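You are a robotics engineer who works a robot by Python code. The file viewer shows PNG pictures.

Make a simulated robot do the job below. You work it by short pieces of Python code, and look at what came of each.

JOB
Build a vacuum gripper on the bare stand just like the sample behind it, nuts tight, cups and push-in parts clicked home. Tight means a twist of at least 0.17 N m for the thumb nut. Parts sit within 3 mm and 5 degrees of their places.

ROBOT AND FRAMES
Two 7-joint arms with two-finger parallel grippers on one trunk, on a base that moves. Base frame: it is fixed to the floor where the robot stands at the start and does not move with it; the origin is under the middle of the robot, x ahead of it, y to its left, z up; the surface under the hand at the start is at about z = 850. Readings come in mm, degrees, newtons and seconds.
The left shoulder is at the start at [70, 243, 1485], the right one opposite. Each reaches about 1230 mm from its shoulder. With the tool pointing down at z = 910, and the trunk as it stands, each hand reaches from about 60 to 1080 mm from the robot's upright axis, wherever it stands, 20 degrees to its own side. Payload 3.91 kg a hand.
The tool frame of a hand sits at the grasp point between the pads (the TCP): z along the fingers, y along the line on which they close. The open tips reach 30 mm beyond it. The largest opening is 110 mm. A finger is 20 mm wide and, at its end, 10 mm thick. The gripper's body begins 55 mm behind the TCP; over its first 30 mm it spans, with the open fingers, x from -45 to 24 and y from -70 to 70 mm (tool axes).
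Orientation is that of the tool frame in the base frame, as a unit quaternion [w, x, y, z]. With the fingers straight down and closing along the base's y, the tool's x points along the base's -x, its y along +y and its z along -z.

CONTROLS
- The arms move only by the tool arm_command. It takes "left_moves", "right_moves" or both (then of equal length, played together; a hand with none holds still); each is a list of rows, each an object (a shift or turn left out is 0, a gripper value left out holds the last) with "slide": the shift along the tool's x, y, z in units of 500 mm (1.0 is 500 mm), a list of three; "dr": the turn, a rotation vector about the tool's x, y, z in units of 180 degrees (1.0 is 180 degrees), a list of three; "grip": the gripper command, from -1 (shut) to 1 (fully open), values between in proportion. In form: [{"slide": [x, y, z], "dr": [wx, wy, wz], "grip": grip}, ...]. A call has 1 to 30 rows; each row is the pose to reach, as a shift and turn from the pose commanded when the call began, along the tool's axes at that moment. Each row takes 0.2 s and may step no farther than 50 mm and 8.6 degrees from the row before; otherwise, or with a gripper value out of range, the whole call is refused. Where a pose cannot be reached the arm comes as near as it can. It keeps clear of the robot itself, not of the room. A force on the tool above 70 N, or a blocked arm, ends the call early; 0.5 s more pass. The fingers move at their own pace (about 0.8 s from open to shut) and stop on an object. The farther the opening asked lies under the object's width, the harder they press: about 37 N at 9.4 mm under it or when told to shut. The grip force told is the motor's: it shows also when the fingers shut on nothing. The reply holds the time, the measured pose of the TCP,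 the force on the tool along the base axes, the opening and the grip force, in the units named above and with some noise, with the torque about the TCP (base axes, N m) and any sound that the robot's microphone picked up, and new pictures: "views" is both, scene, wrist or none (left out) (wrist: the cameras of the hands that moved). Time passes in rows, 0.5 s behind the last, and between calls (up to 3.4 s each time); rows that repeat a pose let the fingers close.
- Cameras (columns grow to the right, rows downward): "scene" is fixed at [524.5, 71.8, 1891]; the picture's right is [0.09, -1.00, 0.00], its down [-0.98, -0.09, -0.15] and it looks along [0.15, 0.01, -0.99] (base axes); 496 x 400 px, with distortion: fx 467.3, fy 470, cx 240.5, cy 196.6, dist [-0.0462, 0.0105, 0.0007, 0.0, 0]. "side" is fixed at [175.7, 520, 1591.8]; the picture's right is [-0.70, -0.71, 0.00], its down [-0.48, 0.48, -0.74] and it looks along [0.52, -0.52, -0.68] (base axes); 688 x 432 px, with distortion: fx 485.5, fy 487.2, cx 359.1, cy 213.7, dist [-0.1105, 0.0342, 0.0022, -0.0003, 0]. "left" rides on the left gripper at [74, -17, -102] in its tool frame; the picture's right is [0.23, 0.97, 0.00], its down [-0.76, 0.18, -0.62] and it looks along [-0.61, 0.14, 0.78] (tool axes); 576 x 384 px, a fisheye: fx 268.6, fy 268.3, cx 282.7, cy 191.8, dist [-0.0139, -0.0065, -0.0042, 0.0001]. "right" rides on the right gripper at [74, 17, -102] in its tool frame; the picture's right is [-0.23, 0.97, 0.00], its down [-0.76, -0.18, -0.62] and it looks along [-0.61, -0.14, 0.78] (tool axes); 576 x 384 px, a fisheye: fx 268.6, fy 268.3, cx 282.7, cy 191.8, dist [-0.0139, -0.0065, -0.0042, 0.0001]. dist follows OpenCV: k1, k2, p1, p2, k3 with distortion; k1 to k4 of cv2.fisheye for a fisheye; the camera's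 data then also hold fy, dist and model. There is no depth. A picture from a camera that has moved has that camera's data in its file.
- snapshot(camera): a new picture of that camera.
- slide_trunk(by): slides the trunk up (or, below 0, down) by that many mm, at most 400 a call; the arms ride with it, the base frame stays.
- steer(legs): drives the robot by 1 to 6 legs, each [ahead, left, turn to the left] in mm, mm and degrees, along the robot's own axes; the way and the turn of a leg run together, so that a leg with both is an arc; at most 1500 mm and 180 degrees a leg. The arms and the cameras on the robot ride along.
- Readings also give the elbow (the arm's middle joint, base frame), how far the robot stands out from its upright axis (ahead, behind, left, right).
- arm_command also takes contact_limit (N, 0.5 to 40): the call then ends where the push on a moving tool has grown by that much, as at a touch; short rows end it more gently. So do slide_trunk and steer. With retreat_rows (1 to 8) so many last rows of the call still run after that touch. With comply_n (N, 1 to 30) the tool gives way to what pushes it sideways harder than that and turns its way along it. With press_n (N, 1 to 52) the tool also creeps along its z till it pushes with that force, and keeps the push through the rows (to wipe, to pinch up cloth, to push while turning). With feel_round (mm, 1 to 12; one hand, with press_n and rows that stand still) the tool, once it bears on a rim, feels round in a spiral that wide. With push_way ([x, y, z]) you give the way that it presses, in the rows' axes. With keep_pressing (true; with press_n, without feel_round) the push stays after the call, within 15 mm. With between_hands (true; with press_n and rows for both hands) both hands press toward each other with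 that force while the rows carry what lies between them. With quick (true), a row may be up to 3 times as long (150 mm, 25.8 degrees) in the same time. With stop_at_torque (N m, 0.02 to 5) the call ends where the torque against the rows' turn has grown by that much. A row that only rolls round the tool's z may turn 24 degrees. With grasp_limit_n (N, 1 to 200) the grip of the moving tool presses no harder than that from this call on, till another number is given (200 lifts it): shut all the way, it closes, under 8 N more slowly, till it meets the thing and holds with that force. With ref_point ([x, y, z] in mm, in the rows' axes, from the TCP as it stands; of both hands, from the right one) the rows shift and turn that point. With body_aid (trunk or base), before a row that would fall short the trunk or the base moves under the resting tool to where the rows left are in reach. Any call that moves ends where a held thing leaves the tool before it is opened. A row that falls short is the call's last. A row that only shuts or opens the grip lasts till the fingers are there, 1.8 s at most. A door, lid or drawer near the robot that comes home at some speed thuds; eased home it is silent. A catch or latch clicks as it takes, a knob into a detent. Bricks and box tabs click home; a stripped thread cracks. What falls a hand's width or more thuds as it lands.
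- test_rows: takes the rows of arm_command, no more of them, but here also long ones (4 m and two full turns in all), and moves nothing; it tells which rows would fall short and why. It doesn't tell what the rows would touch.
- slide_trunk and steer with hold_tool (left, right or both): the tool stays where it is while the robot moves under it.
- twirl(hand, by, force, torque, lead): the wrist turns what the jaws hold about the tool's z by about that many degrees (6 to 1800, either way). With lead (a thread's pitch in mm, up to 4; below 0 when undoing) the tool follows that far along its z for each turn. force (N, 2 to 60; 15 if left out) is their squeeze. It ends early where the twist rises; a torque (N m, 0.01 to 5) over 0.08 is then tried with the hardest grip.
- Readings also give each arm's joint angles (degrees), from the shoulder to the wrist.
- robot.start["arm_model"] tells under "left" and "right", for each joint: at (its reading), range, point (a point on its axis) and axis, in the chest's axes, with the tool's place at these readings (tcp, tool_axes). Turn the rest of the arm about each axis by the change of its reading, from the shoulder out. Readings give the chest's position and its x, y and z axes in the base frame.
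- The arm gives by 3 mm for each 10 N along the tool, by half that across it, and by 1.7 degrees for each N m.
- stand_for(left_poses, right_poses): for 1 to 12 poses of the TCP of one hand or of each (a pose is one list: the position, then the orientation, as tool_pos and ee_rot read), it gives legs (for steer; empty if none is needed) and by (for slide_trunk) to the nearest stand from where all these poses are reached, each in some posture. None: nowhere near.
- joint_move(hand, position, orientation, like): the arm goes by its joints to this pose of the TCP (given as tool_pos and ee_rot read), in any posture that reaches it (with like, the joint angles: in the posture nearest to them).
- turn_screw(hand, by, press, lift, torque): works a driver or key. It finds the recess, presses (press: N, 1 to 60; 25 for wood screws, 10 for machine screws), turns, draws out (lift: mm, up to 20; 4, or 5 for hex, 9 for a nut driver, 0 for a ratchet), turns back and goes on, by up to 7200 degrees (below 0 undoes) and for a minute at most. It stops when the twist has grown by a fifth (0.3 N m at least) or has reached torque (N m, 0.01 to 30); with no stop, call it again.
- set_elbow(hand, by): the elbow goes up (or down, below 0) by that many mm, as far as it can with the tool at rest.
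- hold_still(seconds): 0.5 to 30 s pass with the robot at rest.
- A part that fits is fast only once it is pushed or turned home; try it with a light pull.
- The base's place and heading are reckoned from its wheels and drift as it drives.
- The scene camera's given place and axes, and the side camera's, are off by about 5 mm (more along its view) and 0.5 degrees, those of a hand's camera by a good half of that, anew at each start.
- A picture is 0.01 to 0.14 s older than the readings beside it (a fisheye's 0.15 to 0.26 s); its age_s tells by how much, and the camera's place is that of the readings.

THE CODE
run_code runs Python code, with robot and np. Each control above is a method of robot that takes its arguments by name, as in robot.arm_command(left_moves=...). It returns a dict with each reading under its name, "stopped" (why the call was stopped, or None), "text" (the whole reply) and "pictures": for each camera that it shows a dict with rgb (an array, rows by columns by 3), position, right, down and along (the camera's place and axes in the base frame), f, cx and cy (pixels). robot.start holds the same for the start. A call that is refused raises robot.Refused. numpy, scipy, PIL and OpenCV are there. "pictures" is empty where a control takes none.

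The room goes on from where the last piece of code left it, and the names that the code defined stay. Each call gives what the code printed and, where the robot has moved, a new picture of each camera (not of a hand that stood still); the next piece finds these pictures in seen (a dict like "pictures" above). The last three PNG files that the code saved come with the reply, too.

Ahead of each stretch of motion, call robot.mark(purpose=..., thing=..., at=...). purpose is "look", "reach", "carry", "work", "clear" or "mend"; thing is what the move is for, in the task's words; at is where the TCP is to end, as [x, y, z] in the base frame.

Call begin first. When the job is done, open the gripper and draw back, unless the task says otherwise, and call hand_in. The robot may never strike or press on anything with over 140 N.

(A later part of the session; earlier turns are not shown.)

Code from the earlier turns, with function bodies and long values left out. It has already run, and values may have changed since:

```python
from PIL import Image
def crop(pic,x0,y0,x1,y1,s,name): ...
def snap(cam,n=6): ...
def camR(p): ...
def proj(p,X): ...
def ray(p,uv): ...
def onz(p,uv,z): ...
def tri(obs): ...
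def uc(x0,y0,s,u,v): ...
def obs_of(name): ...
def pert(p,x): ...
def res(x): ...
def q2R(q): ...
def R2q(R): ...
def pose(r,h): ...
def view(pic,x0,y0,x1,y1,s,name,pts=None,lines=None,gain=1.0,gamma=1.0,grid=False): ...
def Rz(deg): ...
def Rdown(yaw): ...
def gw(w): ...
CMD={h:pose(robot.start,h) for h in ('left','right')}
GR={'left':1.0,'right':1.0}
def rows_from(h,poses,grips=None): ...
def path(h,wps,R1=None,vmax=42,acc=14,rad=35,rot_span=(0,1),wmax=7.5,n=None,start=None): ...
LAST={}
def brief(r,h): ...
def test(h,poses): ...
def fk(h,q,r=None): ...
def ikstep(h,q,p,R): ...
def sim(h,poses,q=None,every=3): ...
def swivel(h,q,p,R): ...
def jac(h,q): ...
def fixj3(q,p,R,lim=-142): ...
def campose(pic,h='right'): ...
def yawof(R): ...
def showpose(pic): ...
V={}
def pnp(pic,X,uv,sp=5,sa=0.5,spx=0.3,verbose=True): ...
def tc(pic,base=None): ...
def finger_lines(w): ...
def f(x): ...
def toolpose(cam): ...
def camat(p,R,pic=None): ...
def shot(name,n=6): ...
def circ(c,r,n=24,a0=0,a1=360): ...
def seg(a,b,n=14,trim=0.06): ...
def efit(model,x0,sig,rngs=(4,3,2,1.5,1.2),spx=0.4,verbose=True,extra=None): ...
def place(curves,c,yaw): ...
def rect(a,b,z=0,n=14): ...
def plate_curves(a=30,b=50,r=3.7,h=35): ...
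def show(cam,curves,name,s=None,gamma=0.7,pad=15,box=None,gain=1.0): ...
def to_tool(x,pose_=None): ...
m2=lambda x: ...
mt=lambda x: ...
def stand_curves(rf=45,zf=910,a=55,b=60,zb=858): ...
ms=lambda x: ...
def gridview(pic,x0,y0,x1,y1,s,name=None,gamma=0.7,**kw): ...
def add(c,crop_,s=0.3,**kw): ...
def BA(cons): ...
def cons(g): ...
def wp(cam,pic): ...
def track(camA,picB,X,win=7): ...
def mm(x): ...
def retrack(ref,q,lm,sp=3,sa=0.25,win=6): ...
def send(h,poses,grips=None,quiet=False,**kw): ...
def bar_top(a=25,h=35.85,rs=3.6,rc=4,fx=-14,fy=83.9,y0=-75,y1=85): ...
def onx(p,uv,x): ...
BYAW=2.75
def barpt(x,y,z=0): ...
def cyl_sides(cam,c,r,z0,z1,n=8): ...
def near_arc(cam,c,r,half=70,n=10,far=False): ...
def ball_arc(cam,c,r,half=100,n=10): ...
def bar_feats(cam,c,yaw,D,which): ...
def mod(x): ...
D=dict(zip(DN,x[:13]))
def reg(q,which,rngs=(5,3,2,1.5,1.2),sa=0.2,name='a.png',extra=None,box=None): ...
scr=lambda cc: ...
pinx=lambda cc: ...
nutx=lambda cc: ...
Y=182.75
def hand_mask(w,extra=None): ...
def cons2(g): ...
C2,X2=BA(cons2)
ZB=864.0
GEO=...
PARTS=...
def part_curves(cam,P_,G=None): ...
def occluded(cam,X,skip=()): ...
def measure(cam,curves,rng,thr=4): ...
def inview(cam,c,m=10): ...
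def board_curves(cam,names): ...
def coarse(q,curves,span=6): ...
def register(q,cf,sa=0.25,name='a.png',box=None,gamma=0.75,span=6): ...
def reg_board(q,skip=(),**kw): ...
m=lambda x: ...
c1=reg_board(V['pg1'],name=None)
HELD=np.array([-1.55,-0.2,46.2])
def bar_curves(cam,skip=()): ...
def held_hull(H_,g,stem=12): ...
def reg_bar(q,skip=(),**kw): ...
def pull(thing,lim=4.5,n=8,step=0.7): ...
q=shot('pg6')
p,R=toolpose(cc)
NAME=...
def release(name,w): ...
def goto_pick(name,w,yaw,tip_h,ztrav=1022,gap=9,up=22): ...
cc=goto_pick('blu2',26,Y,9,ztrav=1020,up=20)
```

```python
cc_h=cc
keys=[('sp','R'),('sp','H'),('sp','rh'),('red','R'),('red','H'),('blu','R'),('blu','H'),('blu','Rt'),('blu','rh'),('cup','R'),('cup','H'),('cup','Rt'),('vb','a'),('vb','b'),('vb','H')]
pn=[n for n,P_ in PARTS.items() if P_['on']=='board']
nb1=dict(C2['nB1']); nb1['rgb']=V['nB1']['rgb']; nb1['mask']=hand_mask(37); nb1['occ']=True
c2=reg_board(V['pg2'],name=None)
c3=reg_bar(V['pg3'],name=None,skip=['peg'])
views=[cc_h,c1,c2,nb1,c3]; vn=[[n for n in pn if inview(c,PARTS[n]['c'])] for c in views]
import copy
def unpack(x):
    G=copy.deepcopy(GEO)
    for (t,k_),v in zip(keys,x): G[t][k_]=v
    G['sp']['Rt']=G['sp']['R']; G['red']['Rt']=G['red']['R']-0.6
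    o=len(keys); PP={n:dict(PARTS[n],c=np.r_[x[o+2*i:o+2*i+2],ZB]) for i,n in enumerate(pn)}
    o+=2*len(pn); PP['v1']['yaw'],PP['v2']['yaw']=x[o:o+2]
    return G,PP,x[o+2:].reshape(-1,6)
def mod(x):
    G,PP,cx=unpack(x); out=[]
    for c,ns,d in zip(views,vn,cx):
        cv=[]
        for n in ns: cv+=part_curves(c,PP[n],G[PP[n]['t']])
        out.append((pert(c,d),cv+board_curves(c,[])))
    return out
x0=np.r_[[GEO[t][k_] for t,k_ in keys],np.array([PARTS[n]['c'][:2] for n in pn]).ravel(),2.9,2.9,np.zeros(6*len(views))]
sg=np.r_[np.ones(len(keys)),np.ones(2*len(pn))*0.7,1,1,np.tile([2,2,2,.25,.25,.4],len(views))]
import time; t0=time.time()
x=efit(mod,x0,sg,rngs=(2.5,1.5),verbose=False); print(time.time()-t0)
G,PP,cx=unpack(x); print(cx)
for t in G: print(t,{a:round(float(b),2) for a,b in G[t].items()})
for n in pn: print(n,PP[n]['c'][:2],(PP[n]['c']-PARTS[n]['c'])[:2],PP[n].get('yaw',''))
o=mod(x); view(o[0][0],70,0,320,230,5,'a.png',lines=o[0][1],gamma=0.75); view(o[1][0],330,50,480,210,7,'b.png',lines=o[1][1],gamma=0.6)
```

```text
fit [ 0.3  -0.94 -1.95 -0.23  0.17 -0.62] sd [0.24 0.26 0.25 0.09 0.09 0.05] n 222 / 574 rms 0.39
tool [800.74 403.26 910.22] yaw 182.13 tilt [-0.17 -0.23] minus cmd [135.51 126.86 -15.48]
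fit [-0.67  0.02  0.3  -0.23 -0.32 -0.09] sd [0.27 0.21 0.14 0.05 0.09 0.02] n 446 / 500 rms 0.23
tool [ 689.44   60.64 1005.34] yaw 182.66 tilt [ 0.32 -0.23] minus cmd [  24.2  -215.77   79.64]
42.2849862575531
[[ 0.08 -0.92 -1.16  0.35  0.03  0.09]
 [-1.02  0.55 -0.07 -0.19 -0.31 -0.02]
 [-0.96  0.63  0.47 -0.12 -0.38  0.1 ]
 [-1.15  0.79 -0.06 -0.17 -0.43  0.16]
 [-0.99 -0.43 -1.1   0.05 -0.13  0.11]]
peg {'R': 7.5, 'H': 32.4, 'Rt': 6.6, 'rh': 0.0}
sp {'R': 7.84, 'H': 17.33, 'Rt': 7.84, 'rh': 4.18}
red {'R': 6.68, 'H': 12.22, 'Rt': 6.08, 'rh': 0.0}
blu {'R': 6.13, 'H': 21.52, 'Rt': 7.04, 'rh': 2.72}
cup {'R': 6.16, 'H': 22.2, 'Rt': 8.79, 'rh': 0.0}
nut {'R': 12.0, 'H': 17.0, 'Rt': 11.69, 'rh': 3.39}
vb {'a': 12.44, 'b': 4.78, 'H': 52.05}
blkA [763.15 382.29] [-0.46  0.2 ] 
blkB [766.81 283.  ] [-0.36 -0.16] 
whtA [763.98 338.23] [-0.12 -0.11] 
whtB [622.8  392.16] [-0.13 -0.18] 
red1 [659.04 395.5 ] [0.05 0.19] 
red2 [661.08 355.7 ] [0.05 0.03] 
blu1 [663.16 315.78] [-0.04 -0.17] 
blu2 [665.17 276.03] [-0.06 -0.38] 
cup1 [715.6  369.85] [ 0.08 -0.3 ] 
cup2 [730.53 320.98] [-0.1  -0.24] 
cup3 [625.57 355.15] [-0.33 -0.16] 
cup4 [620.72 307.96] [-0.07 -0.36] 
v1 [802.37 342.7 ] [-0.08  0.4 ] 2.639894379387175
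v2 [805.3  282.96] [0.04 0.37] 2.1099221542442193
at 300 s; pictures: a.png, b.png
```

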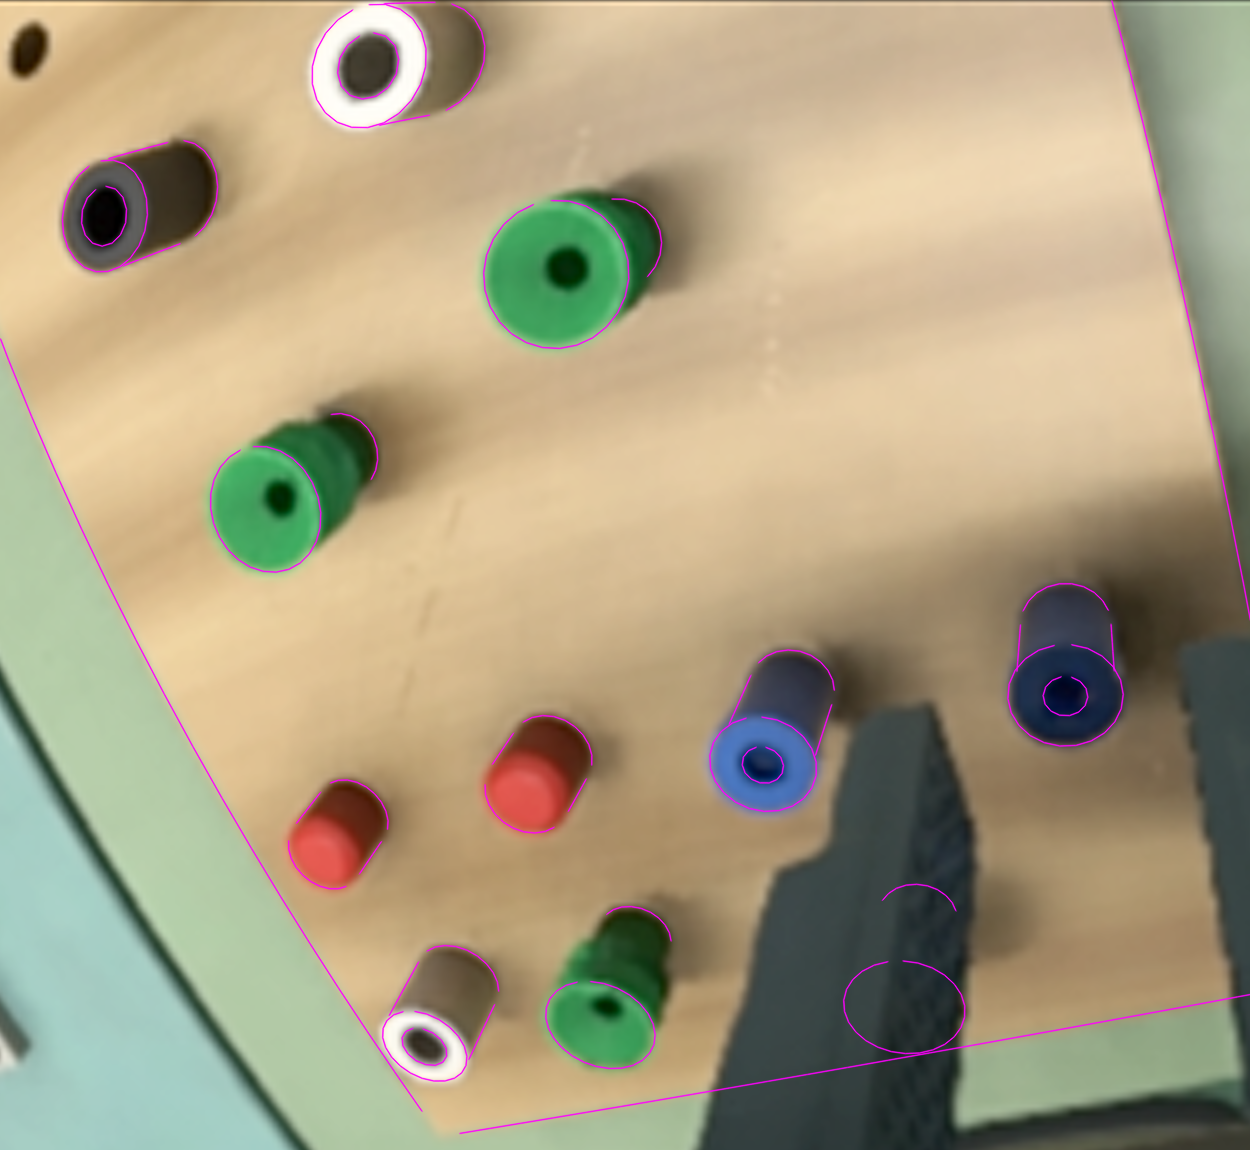

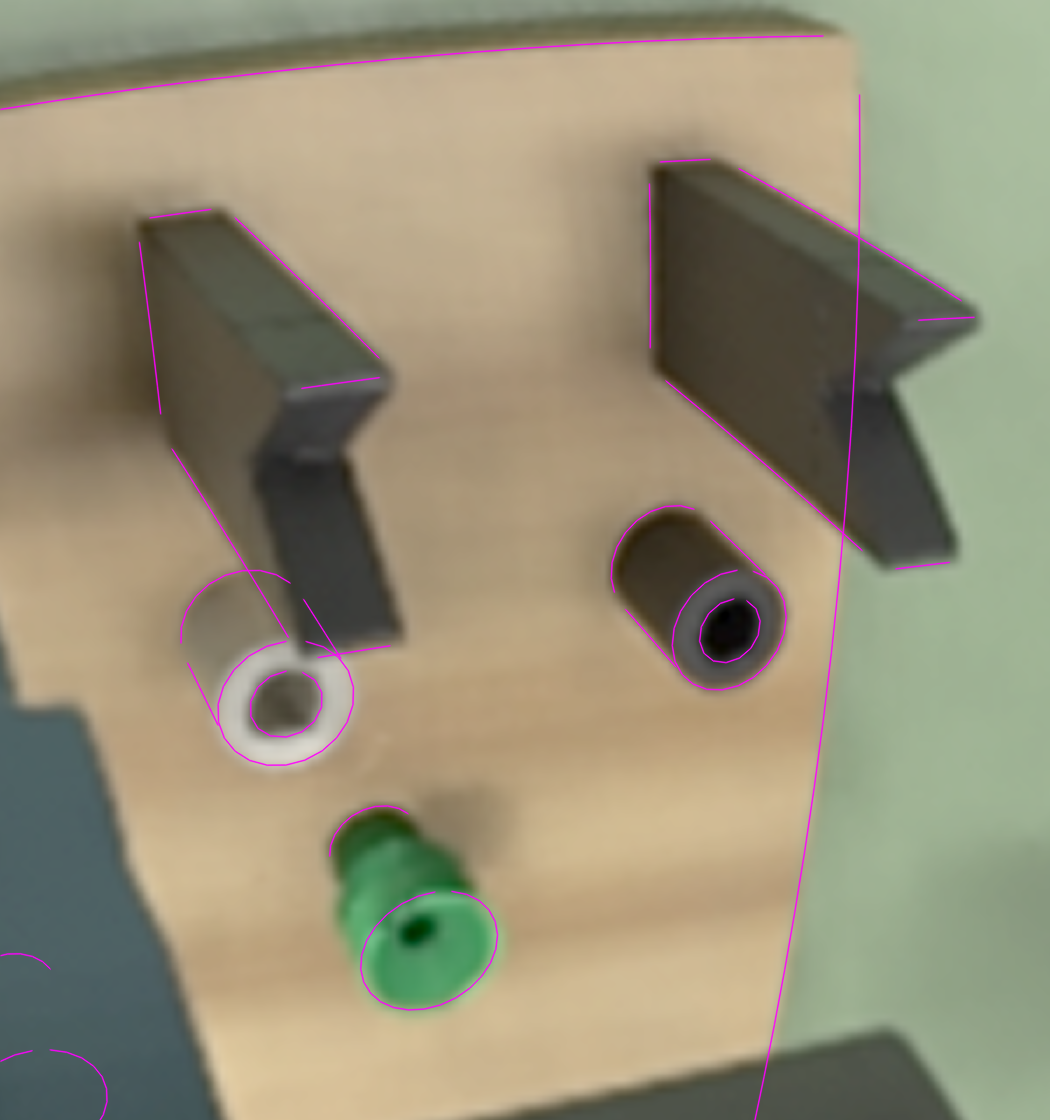

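```python
GEO=G
for n in pn: PARTS[n]=PP[n]
cc_h=o[0][0]
ST={}
def grip(name,cc,tip_h,yaw,w,**kw):
    P_=PARTS[name]; g=GEO[P_['t']]; p,R=toolpose(cc); CMD['right']=(p,R)
    tg=P_['c']+[0,0,tip_h+30]; Rt=Rdown(yaw)
    robot.mark(purpose='reach',thing=NAME[P_['t']],at=list(map(float,tg)))
    ps,u=path('right',[tg+[0,0,0.55*(p[2]-tg[2])],tg],Rt,vmax=10,acc=6,rad=6)
    r=send('right',ps+[ps[-1]],grips=[None]*len(ps)+[-1],**kw); ST['w']=r['right_grip_width']
    q=shot(name+'_g'); q['mask']=hand_mask(ST['w']); P_['on']='hand'
    c=reg_board(q,name=None,span=4.5); p,R=toolpose(c)
    c['occ']=False; c['mask']=hand_mask(ST['w']+3)
    if P_['t']=='vb':
        m=lambda x:[(c,part_curves(c,dict(P_,c=np.r_[x[:2],ZB],yaw=x[2])))]; x=efit(m,np.r_[P_['c'][:2],P_['yaw']],[1.5,1.5,1],rngs=(3,2,1.5))
    else:
        m=lambda x:[(c,part_curves(c,dict(P_,c=np.r_[x,ZB])))]; x=efit(m,P_['c'][:2],[1.5,1.5],rngs=(3,2,1.5))
    ST['img1']=show(c,m(x)[0][1],None,gamma=0.6,s=8,box=(250,100,322,200))
    ST['held']=to_tool(np.r_[x[:2],ZB],(p,R)); ST['axis']=R.T@[0,0,-1.]; ST['name']=name
    print('held',ST['held'],'moved',x[:2]-P_['c'][:2])
    CMD['right']=(p,R); return r
def measure_on_bar(target,name=None,**kw):
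    g=GEO[PARTS[ST['name']]['t']]
    q=shot('last'); q['mask']=hand_mask(ST['w'],held_hull(ST['held'],g))
    cc=reg_bar(q,name=name,box=(40,0,540,240),**kw); p,R=toolpose(cc); b=p+R@ST['held']; e=b-target
    print('base',b,'error',e); ST['cc']=cc; ST['err']=e
    return p,R
def carry(target,yaw,hover,clear=978,stem=10,up=24):
    p,R=CMD['right']; Rt=Rdown(yaw); H_=ST['held']; e=target+[0,0,hover]-Rt@H_; zt=max(clear+stem+H_[2],e[2]+26)
    robot.mark(purpose='carry',thing=NAME[PARTS[ST['name']]['t']],at=list(map(float,target-Rt@H_)))
    d=np.r_[(e-p)[:2],0]; L=np.linalg.norm(d); d/=L
    ps,u=path('right',[np.r_[p[:2],zt+6],np.r_[e[:2],zt+2],e],Rt,vmax=38,acc=10,rad=[min(55,zt-p[2]-up),min(30,zt+2-e[2]-8)],rot_span=(0.2,0.85))
    r=send('right',ps)
    p,R=measure_on_bar(target,name='a.png'); CMD['right']=(p,R)
    cc=ST['cc']; P_=dict(PARTS[ST['name']],c=p+R@ST['held'])
    if P_['t']=='vb': P_['yaw']=yawof(R)-180
    ST['img2']=view(cc,250,100,322,200,8,None,gamma=0.6,lines=part_curves(cc,P_)+[circ(target,4,24,0,359)])
    Image.fromarray(np.hstack([ST['img1'],ST['img2']])).save('b.png')
FH={'F1':barpt(D['fx'],D['fy1']),'F2':barpt(D['fx'],D['fy2']),'F3':barpt(D['fx'],-D['fy2']),'F4':barpt(D['fx'],-D['fy1'])}
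r=grip('blu2',cc_h,8,Y,26)
if 11<ST['w']<15.5: carry(FH['F4'],Y,17)
```

```text
t=301.7 right p=[665.2 271.9 904.2] cmd=[665.17 276.03 902.  ] yaw=-177.7 z=[-0.0, 0.004, -1.0] F=[0.5, 0.5, 0.6] T=[0.0, 0.02, -0.01] w=13.0 gf=37.0 stop=None {}
fit [-0.73  1.11 -2.52  0.11  0.   -0.06] sd [0.15 0.12 0.11 0.05 0.05 0.03] n 387 / 528 rms 0.23
tool [665.2  275.92 901.51] yaw 182.69 tilt [-0.    0.11] minus cmd [ 0.03 -0.1  -0.49]
fit [664.84 276.24] sd [0.09 0.12] n 21 / 58 rms 0.20
None box (250, 100, 322, 200) s 8
held [-0.35 -0.26 37.51] moved [-0.33  0.21]
t=305.9 right p=[678.8 -75.5 995.8] cmd=[679.31 -69.93 994.81] yaw=-177.7 z=[0.006, -0.004, -1.0] F=[0.0, 0.1, 0.3] T=[0.0, 0.02, 0.01] w=13.0 gf=37.5 stop=None {}
fit [-0.47  0.55  0.96 -0.36 -0.12 -0.14] sd [0.27 0.11 0.24 0.04 0.1  0.02] n 430 / 532 rms 0.26
tool [681.34 -69.85 995.54] yaw 182.61 tilt [ 0.12 -0.36] minus cmd [2.03 0.08 0.73]
base [681.06 -69.84 958.03] error [ 2.1  -0.15 17.73]
at 306 s; pictures: scene, right, side, a.png, b.png
```

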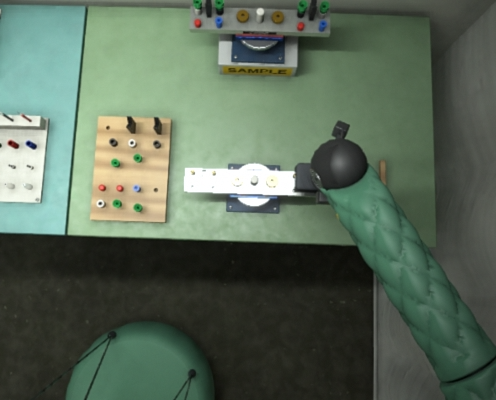

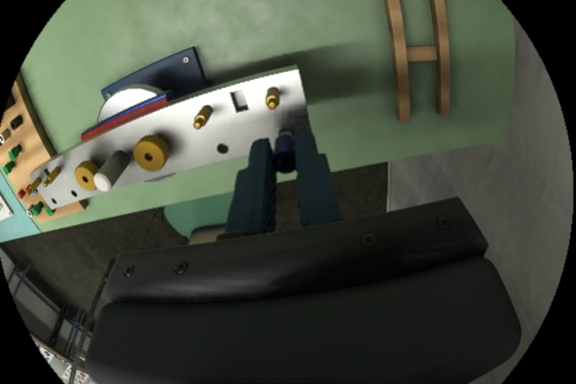

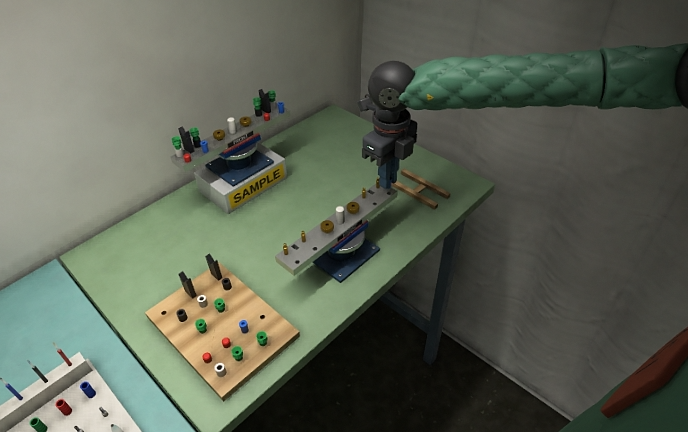

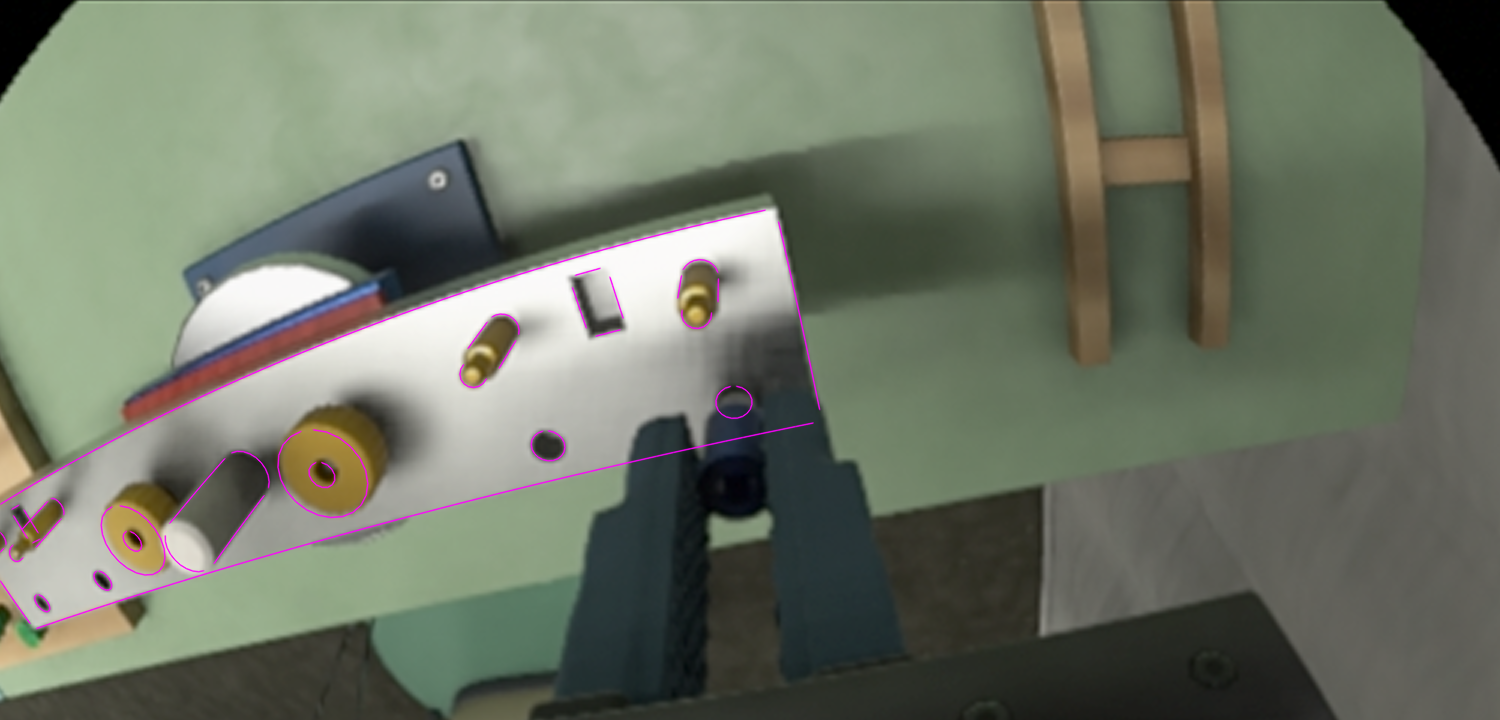

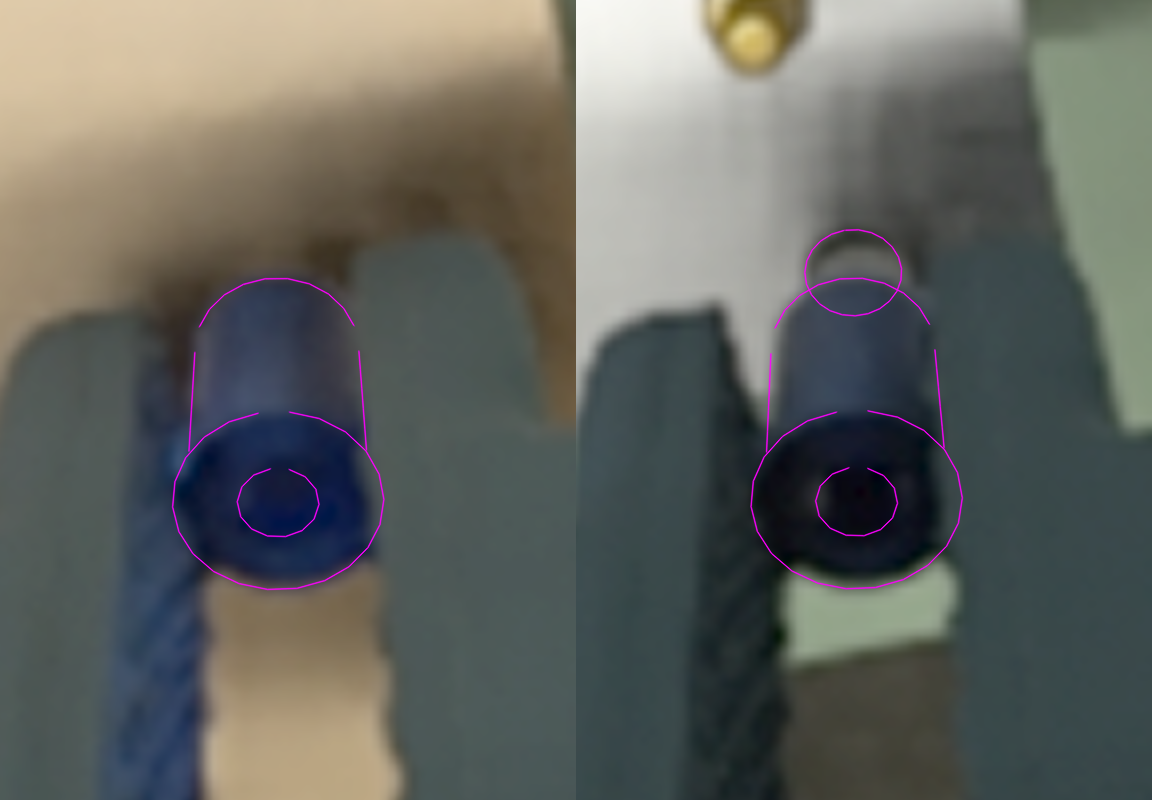

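```python
def align(target,yaw,h,tol=1.0,lim=5):
    Rt=Rdown(yaw); H_=ST['held']; nm=NAME[PARTS[ST['name']]['t']]
    robot.mark(purpose='carry',thing=nm,at=list(map(float,target-Rt@H_)))
    p,R=CMD['right']; tg=target+[0,0,h]-Rt@H_
    r=send('right',[(tg+[0,0,0.45*(p[2]-tg[2])],Rt),(tg,Rt)],contact_limit=lim)
    p,R=measure_on_bar(target,span=3); CMD['right']=(p,R)
    if np.hypot(*ST['err'][:2])>tol and not r['stopped']:
        tg=p-np.r_[ST['err'][:2],0.3]; r=send('right',[(tg,R)])
        p,R=measure_on_bar(target,span=3); CMD['right']=(p,R)
    return r
def press(target,f=25,fr=2):
    nm=NAME[PARTS[ST['name']]['t']]
    robot.mark(purpose='work',thing=nm,at=list(map(float,target-CMD['right'][1]@ST['held'])))
    r=send('right',[CMD['right']]*2,press_n=f,feel_round=fr)
    p,R=measure_on_bar(target,span=4); CMD['right']=(p,R)
    return r
def pulltest(target,**kw):
    z0=ST['err'][2]; r=pull(NAME[PARTS[ST['name']]['t']],**kw)
    p,R=measure_on_bar(target,span=4); CMD['right']=(p,R)
    ok=bool(r['stopped']) and ST['err'][2]-z0<0.7; print('HOLDS' if ok else 'LOOSE?'); return ok
def seatview(target,name='b.png'):
    cc=ST['cc']; P_=dict(PARTS[ST['name']],c=target)
    if P_['t']=='vb': P_['yaw']=BYAW
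    a=view(cc,250,100,322,200,8,None,gamma=0.6,lines=part_curves(cc,P_)); Image.fromarray(a).save(name)
def insert(target,yaw,slot,h=12,f=25):
    align(target,yaw,h); r=press(target,f)
    ok='snap' in str(r.get('heard')) and ST['err'][2]<1.3 and pulltest(target)
    seatview(target)
    if ok: PARTS[ST['name']].update(on='bar',c=target,slot=slot)
    return ok
ST['held']=ST['held']+[0.25,0,0]
print(insert(FH['F4'],Y,'F4'))
```

```text
t=306.6 right p=[675.6 -74.6 992.6] cmd=[679.06 -69.94 989.81] yaw=-177.0 z=[0.006, 0.004, -1.0] F=[-0.4, 1.2, 0.7] T=[0.01, 0.04, -0.02] w=13.0 gf=37.0 stop=None {}
fit [ 1.17 -0.95  1.07  0.14 -0.13  0.38] sd [0.26 0.11 0.22 0.04 0.1  0.02] n 430 / 532 rms 0.27
tool [679.64 -68.14 992.74] yaw 183.13 tilt [0.13 0.14] minus cmd [0.58 1.8  2.93]
base [679.61 -67.8  955.23] error [ 0.66  1.89 14.93]
t=307.2 right p=[674.7 -76.  990.8] cmd=[678.98 -70.03 992.44] yaw=-177.0 z=[0.006, 0.004, -1.0] F=[0.0, 0.0, -0.8] T=[0.01, 0.01, -0.02] w=13.0 gf=37.3 stop=None {}
fit [-0.35 -0.09  0.06 -0.04 -0.08  0.01] sd [0.25 0.1  0.23 0.04 0.1  0.02] n 435 / 532 rms 0.28
tool [678.78 -69.46 990.38] yaw 183.14 tilt [0.21 0.09] minus cmd [-0.2   0.57 -2.06]
base [678.8  -69.15 952.87] error [-0.15  0.54 12.57]
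t=309.8 right p=[676.1 -75.7 979.1] cmd=[678.78 -69.46 977.5 ] yaw=-177.2 z=[-0.002, 0.01, -1.0] F=[-2.1, 2.4, 1.6] T=[0.06, -0.04, 0.0] w=13.0 gf=37.1 stop=stopped in row 2 (right hand): it sank and bears again, or is held from two sides; the commanded pose is now the measured one {'heard': 'snap'}
   | the right tool went since the first touch: [0.9, -0.2, -0.8]
   | heard: snap
fit [ 1.48 -1.65 -1.28  0.37  0.53 -0.07] sd [0.24 0.09 0.22 0.04 0.1  0.02] n 424 / 532 rms 0.29
tool [679.79 -69.86 979.  ] yaw 183.07 tilt [-0.32  0.46] minus cmd [ 1.02 -0.4   1.5 ]
base [679.47 -69.31 941.5 ] error [0.52 0.38 1.2 ]
t=311.5 right p=[675.9 -75.6 979.1] cmd=[679.79 -69.86 979.  ] yaw=-177.3 z=[-0.0, 0.012, -1.0] F=[-0.6, 0.2, -1.6] T=[0.09, -0.04, -0.03] w=13.0 gf=37.0 stop=stopped in row 6 (right hand): the force on the tool changed by as much as was asked; the commanded pose now lies on the row's line, as far along as the tool got {}
stopped in row 6 (right hand): the force on the tool changed by as much as was asked; the commanded pose now lies on the row's line, as far along as the tool got
fit [ 0.67 -0.5  -0.2   0.05 -0.05 -0.  ] sd [0.23 0.09 0.22 0.04 0.1  0.02] n 416 / 532 rms 0.27
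tool [679.55 -69.76 978.75] yaw 183.07 tilt [-0.28  0.51] minus cmd [-0.24  0.1  -0.25]
base [679.26 -69.18 941.25] error [0.31 0.51 0.95]
HOLDS
True
at 312 s; pictures: scene, right, side, b.png
```

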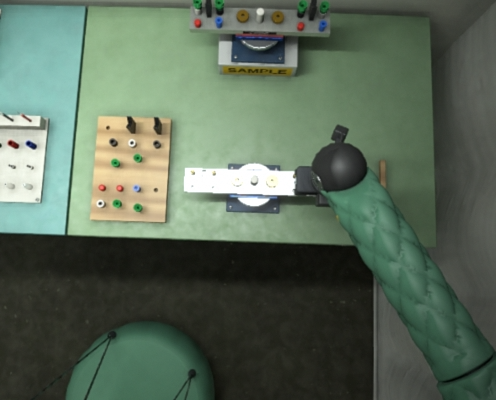

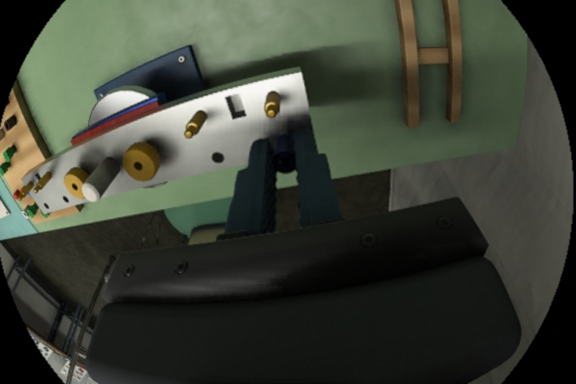

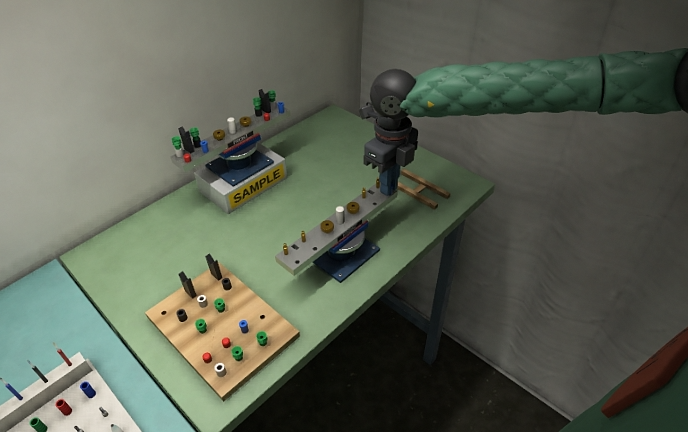

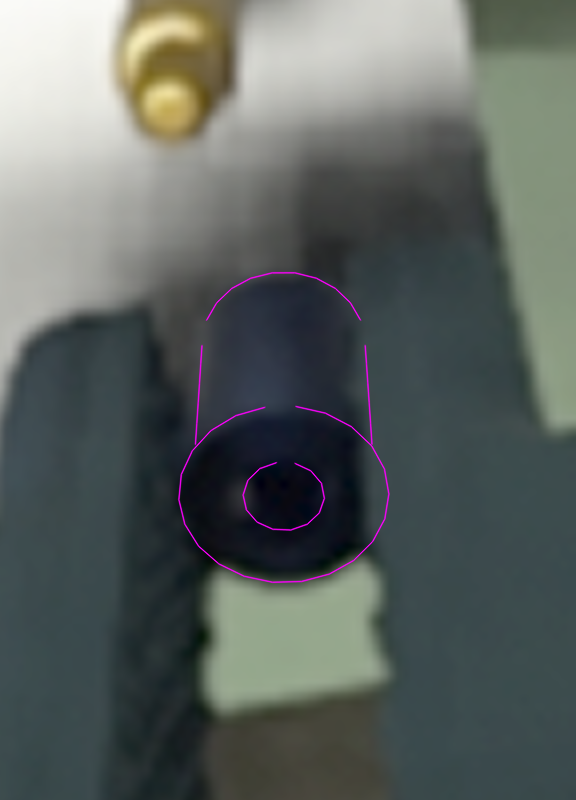

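```python
_path=path
def path(*a,**k):
    ps,u=_path(*a,**k); return ps+[ps[-1]],np.r_[u,1.0]
def grip(name,cc,tip_h,yaw,w,**kw):
    P_=PARTS[name]; g=GEO[P_['t']]; p,R=toolpose(cc); CMD['right']=(p,R)
    tg=P_['c']+[0,0,tip_h+30]; Rt=Rdown(yaw)
    robot.mark(purpose='reach',thing=NAME[P_['t']],at=list(map(float,tg)))
    ps,u=_path('right',[tg+[0,0,0.55*(p[2]-tg[2])],tg],Rt,vmax=10,acc=6,rad=6)
    r=send('right',ps+[ps[-1]],grips=[None]*len(ps)+[-1],**kw); ST['w']=r['right_grip_width']
    q=shot(name+'_g'); q['mask']=hand_mask(ST['w']); P_['on']='hand'
    c=reg_board(q,name=None,span=4.5); p,R=toolpose(c)
    c['occ']=False; c['mask']=hand_mask(ST['w']+3)
    if P_['t']=='vb':
        m=lambda x:[(c,part_curves(c,dict(P_,c=np.r_[x[:2],ZB],yaw=x[2])))]; x=efit(m,np.r_[P_['c'][:2],P_['yaw']],[1.5,1.5,1],rngs=(3,2,1.5))
    else:
        m=lambda x:[(c,part_curves(c,dict(P_,c=np.r_[x,ZB])))]; x=efit(m,P_['c'][:2],[1.5,1.5],rngs=(3,2,1.5))
    ST['img1']=view(c,250,100,322,200,8,None,lines=m(x)[0][1],gamma=0.6)
    a=to_tool(np.r_[x[:2],ZB],(p,R)); b=to_tool(P_['c'],(p,R))
    ST['held']=np.array([(a[0]+b[0])/2,(a[1]-0.15)/2,a[2]]); ST['name']=name
    print('held',ST['held'],'fit',a,'as it stood',b)
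    CMD['right']=(p,R); return r
def align(target,yaw,h,tol=1.1):
    Rt=Rdown(yaw); H_=ST['held']; nm=NAME[PARTS[ST['name']]['t']]
    robot.mark(purpose='carry',thing=nm,at=list(map(float,target-Rt@H_)))
    p,R=CMD['right']; tg=target+[0,0,h]-Rt@H_
    r=send('right',[(tg+[0,0,0.3*(p[2]-tg[2])],Rt),(tg,Rt),(tg,Rt)])
    p,R=measure_on_bar(target,span=3); CMD['right']=(p,R)
    if np.hypot(*ST['err'][:2])>tol:
        tg=p-np.r_[ST['err'][:2],0.3]; r=send('right',[(tg,R)]*2)
        p,R=measure_on_bar(target,span=3); CMD['right']=(p,R)
    return r
release('blu2',22)
cc=goto_pick('red2',26,Y,3,ztrav=1022,up=22)
r=grip('red2',cc,3,Y,26)
if 11<ST['w']<15.5: carry(FH['F3'],Y,17)
```

```text
t=316.1 right p=[660.1 349.  917.4] cmd=[661.08 355.7  915.22] yaw=-177.3 z=[0.004, 0.002, -1.0] F=[0.0, 0.9, -0.9] T=[-0.01, -0.01, -0.01] w=25.8 gf=0.0 stop=None {}
fit [-1.75  1.11  0.43 -0.08 -0.48  0.35] sd [0.18 0.17 0.12 0.06 0.07 0.03] n 232 / 412 rms 0.30
tool [660.9  353.21 915.  ] yaw 183.10 tilt [ 0.49 -0.08] minus cmd [-0.18 -2.5  -0.22]
t=317.8 right p=[660.4 353.  900.1] cmd=[661.08 355.7  897.  ] yaw=-177.9 z=[-0.008, 0.004, -1.0] F=[-0.9, -0.1, 0.2] T=[0.01, 0.0, -0.01] w=12.1 gf=37.0 stop=None {}
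fit [ 0.59 -0.18 -1.18  0.05  0.37 -0.28] sd [0.15 0.13 0.1  0.05 0.07 0.03] n 179 / 380 rms 0.26
tool [660.31 355.23 898.31] yaw 182.47 tilt [-0.37  0.05] minus cmd [-0.77 -0.47  1.31]
fit [660.94 355.59] sd [0.13 0.25] n 13 / 32 rms 0.25
held [ 0.94 -0.22 34.31] fit [ 0.87 -0.3  34.31] as it stood [ 1.01 -0.4  34.31]
t=322.5 right p=[673.8 -28.6 992.2] cmd=[675.91 -25.99 991.61] yaw=-177.9 z=[0.002, 0.004, -1.0] F=[-0.1, -0.5, -0.3] T=[0.0, -0.05, 0.03] w=12.1 gf=37.4 stop=None {}
fit [ 0.56 -0.72  0.    0.05  0.23 -0.34] sd [0.26 0.13 0.16 0.04 0.1  0.02] n 459 / 570 rms 0.28
tool [677.64 -23.17 991.92] yaw 182.41 tilt [-0.23  0.05] minus cmd [1.73 2.82 0.31]
base [678.43 -22.88 957.61] error [ 1.59  2.84 17.31]
at 323 s; pictures: scene, right, side, a.png, b.png
```

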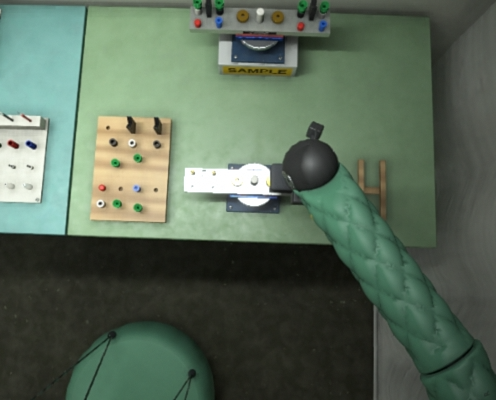

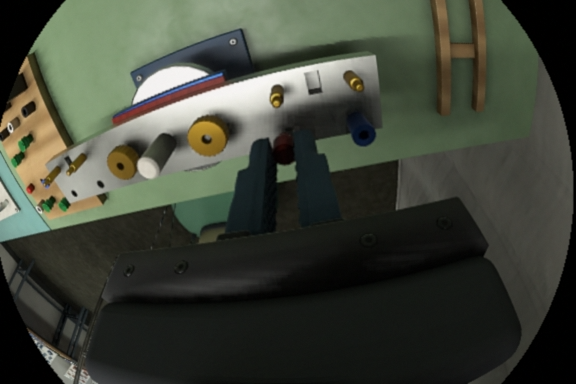

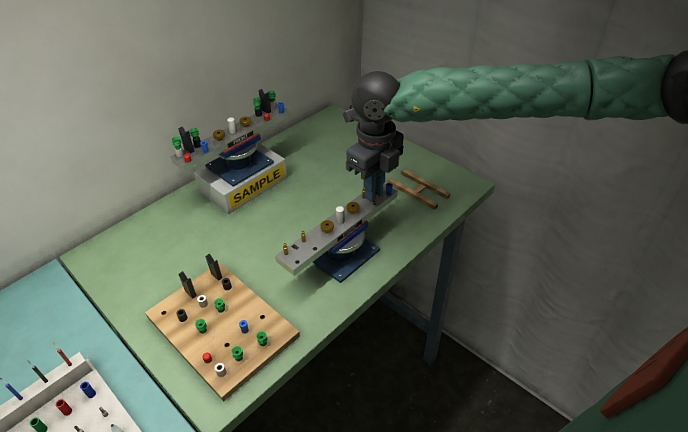

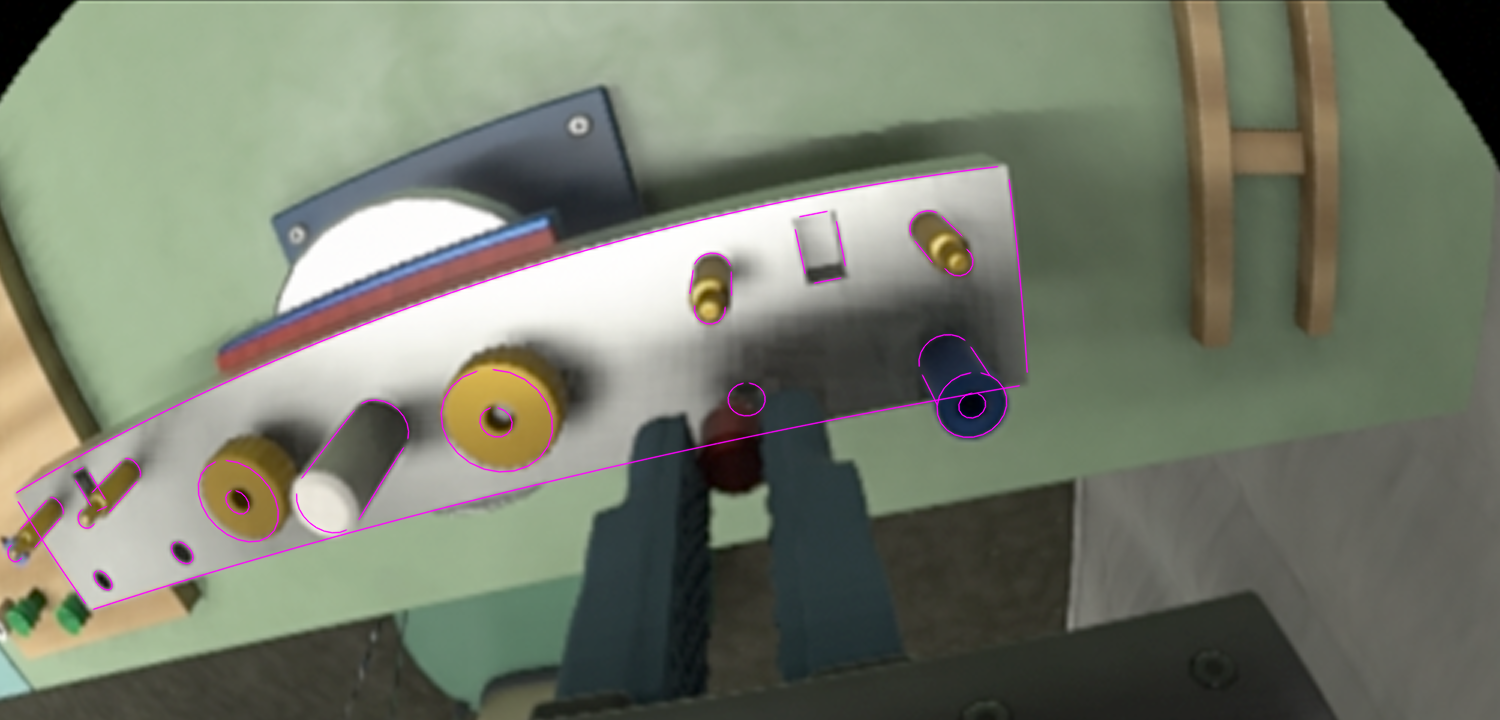

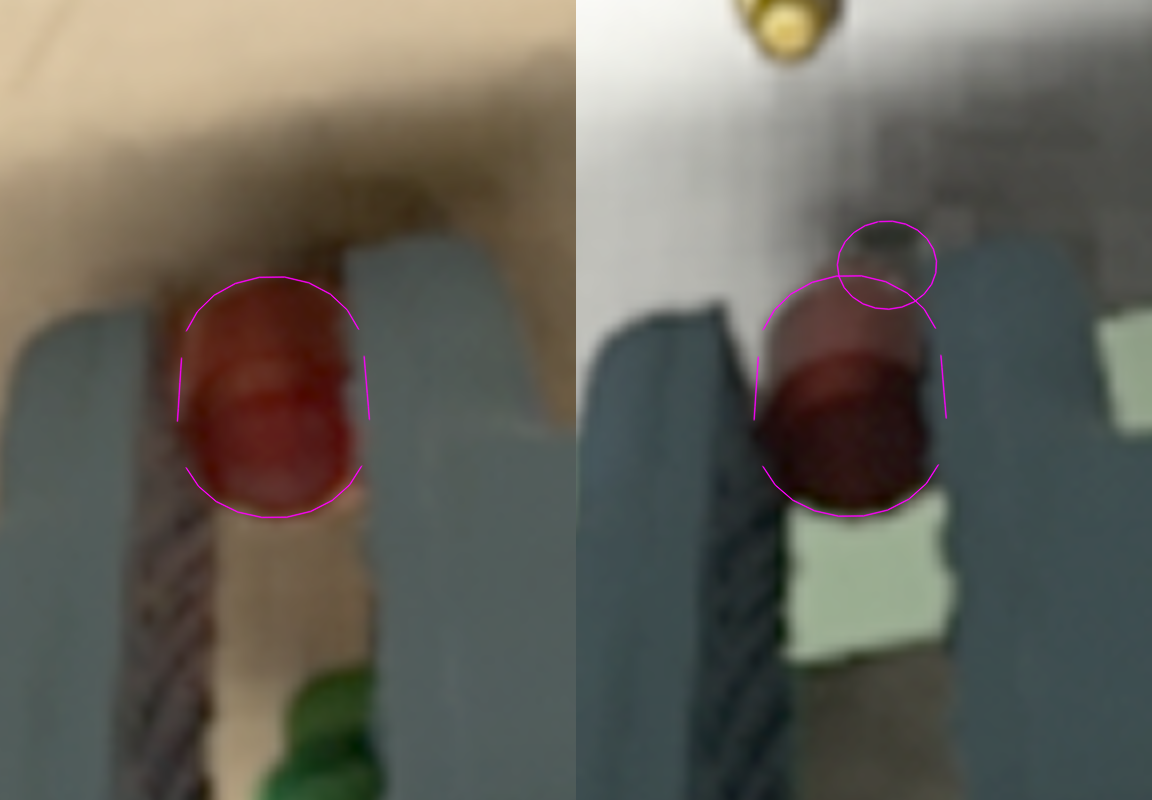

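```python
print(insert(FH['F3'],Y,'F3'))
```

```text
t=323.2 right p=[671.1 -32.4 986.6] cmd=[675.91 -25.99 986.61] yaw=-177.5 z=[0.006, 0.006, -1.0] F=[0.2, -0.9, -0.2] T=[-0.02, -0.01, -0.02] w=12.1 gf=37.3 stop=None {}
fit [ 0.86 -0.42 -0.23  0.06  0.27  0.14] sd [0.24 0.12 0.15 0.04 0.09 0.02] n 450 / 570 rms 0.29
tool [675.5  -26.49 986.75] yaw 182.89 tilt [-0.27  0.06] minus cmd [-0.42 -0.5   0.14]
base [676.26 -26.19 952.44] error [-0.58 -0.47 12.14]
t=325.8 right p=[673.4 -31.4 975.5] cmd=[675.5  -26.49 973.9 ] yaw=-177.4 z=[-0.008, 0.004, -1.0] F=[-1.9, 2.3, 2.0] T=[0.04, -0.01, 0.0] w=12.1 gf=37.2 stop=stopped in row 2 (right hand): it sank and bears again, or is held from two sides; the commanded pose is now the measured one {'heard': 'snap'}
   | the right tool went since the first touch: [0.7, 0.4, -0.8]
   | heard: snap
fit [ 0.49  0.76 -1.3  -0.19  0.38  0.04] sd [0.23 0.11 0.15 0.03 0.1  0.02] n 438 / 570 rms 0.30
tool [676.54 -25.63 975.06] yaw 182.93 tilt [-0.65 -0.13] minus cmd [1.04 0.87 1.16]
base [677.08 -25.44 940.74] error [0.24 0.29 0.44]
t=327.3 right p=[673.3 -31.3 975.5] cmd=[676.54 -25.63 975.06] yaw=-177.4 z=[-0.002, 0.004, -1.0] F=[-0.3, -0.3, 0.7] T=[-0.02, 0.04, -0.04] w=12.1 gf=37.1 stop=stopped in row 5 (right hand): the force on the tool changed by as much as was asked; the commanded pose now lies on the row's line, as far along as the tool got {}
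stopped in row 5 (right hand): the force on the tool changed by as much as was asked; the commanded pose now lies on the row's line, as far along as the tool got
fit [ 0.11 -0.71 -0.05  0.05 -0.03 -0.05] sd [0.23 0.1  0.15 0.03 0.1  0.02] n 440 / 570 rms 0.30
tool [676.47 -25.68 974.98] yaw 182.88 tilt [-0.62 -0.08] minus cmd [-0.08 -0.05 -0.08]
base [677.02 -25.46 940.67] error [0.18 0.27 0.37]
HOLDS
True
at 327 s; pictures: scene, right, side, b.png
```

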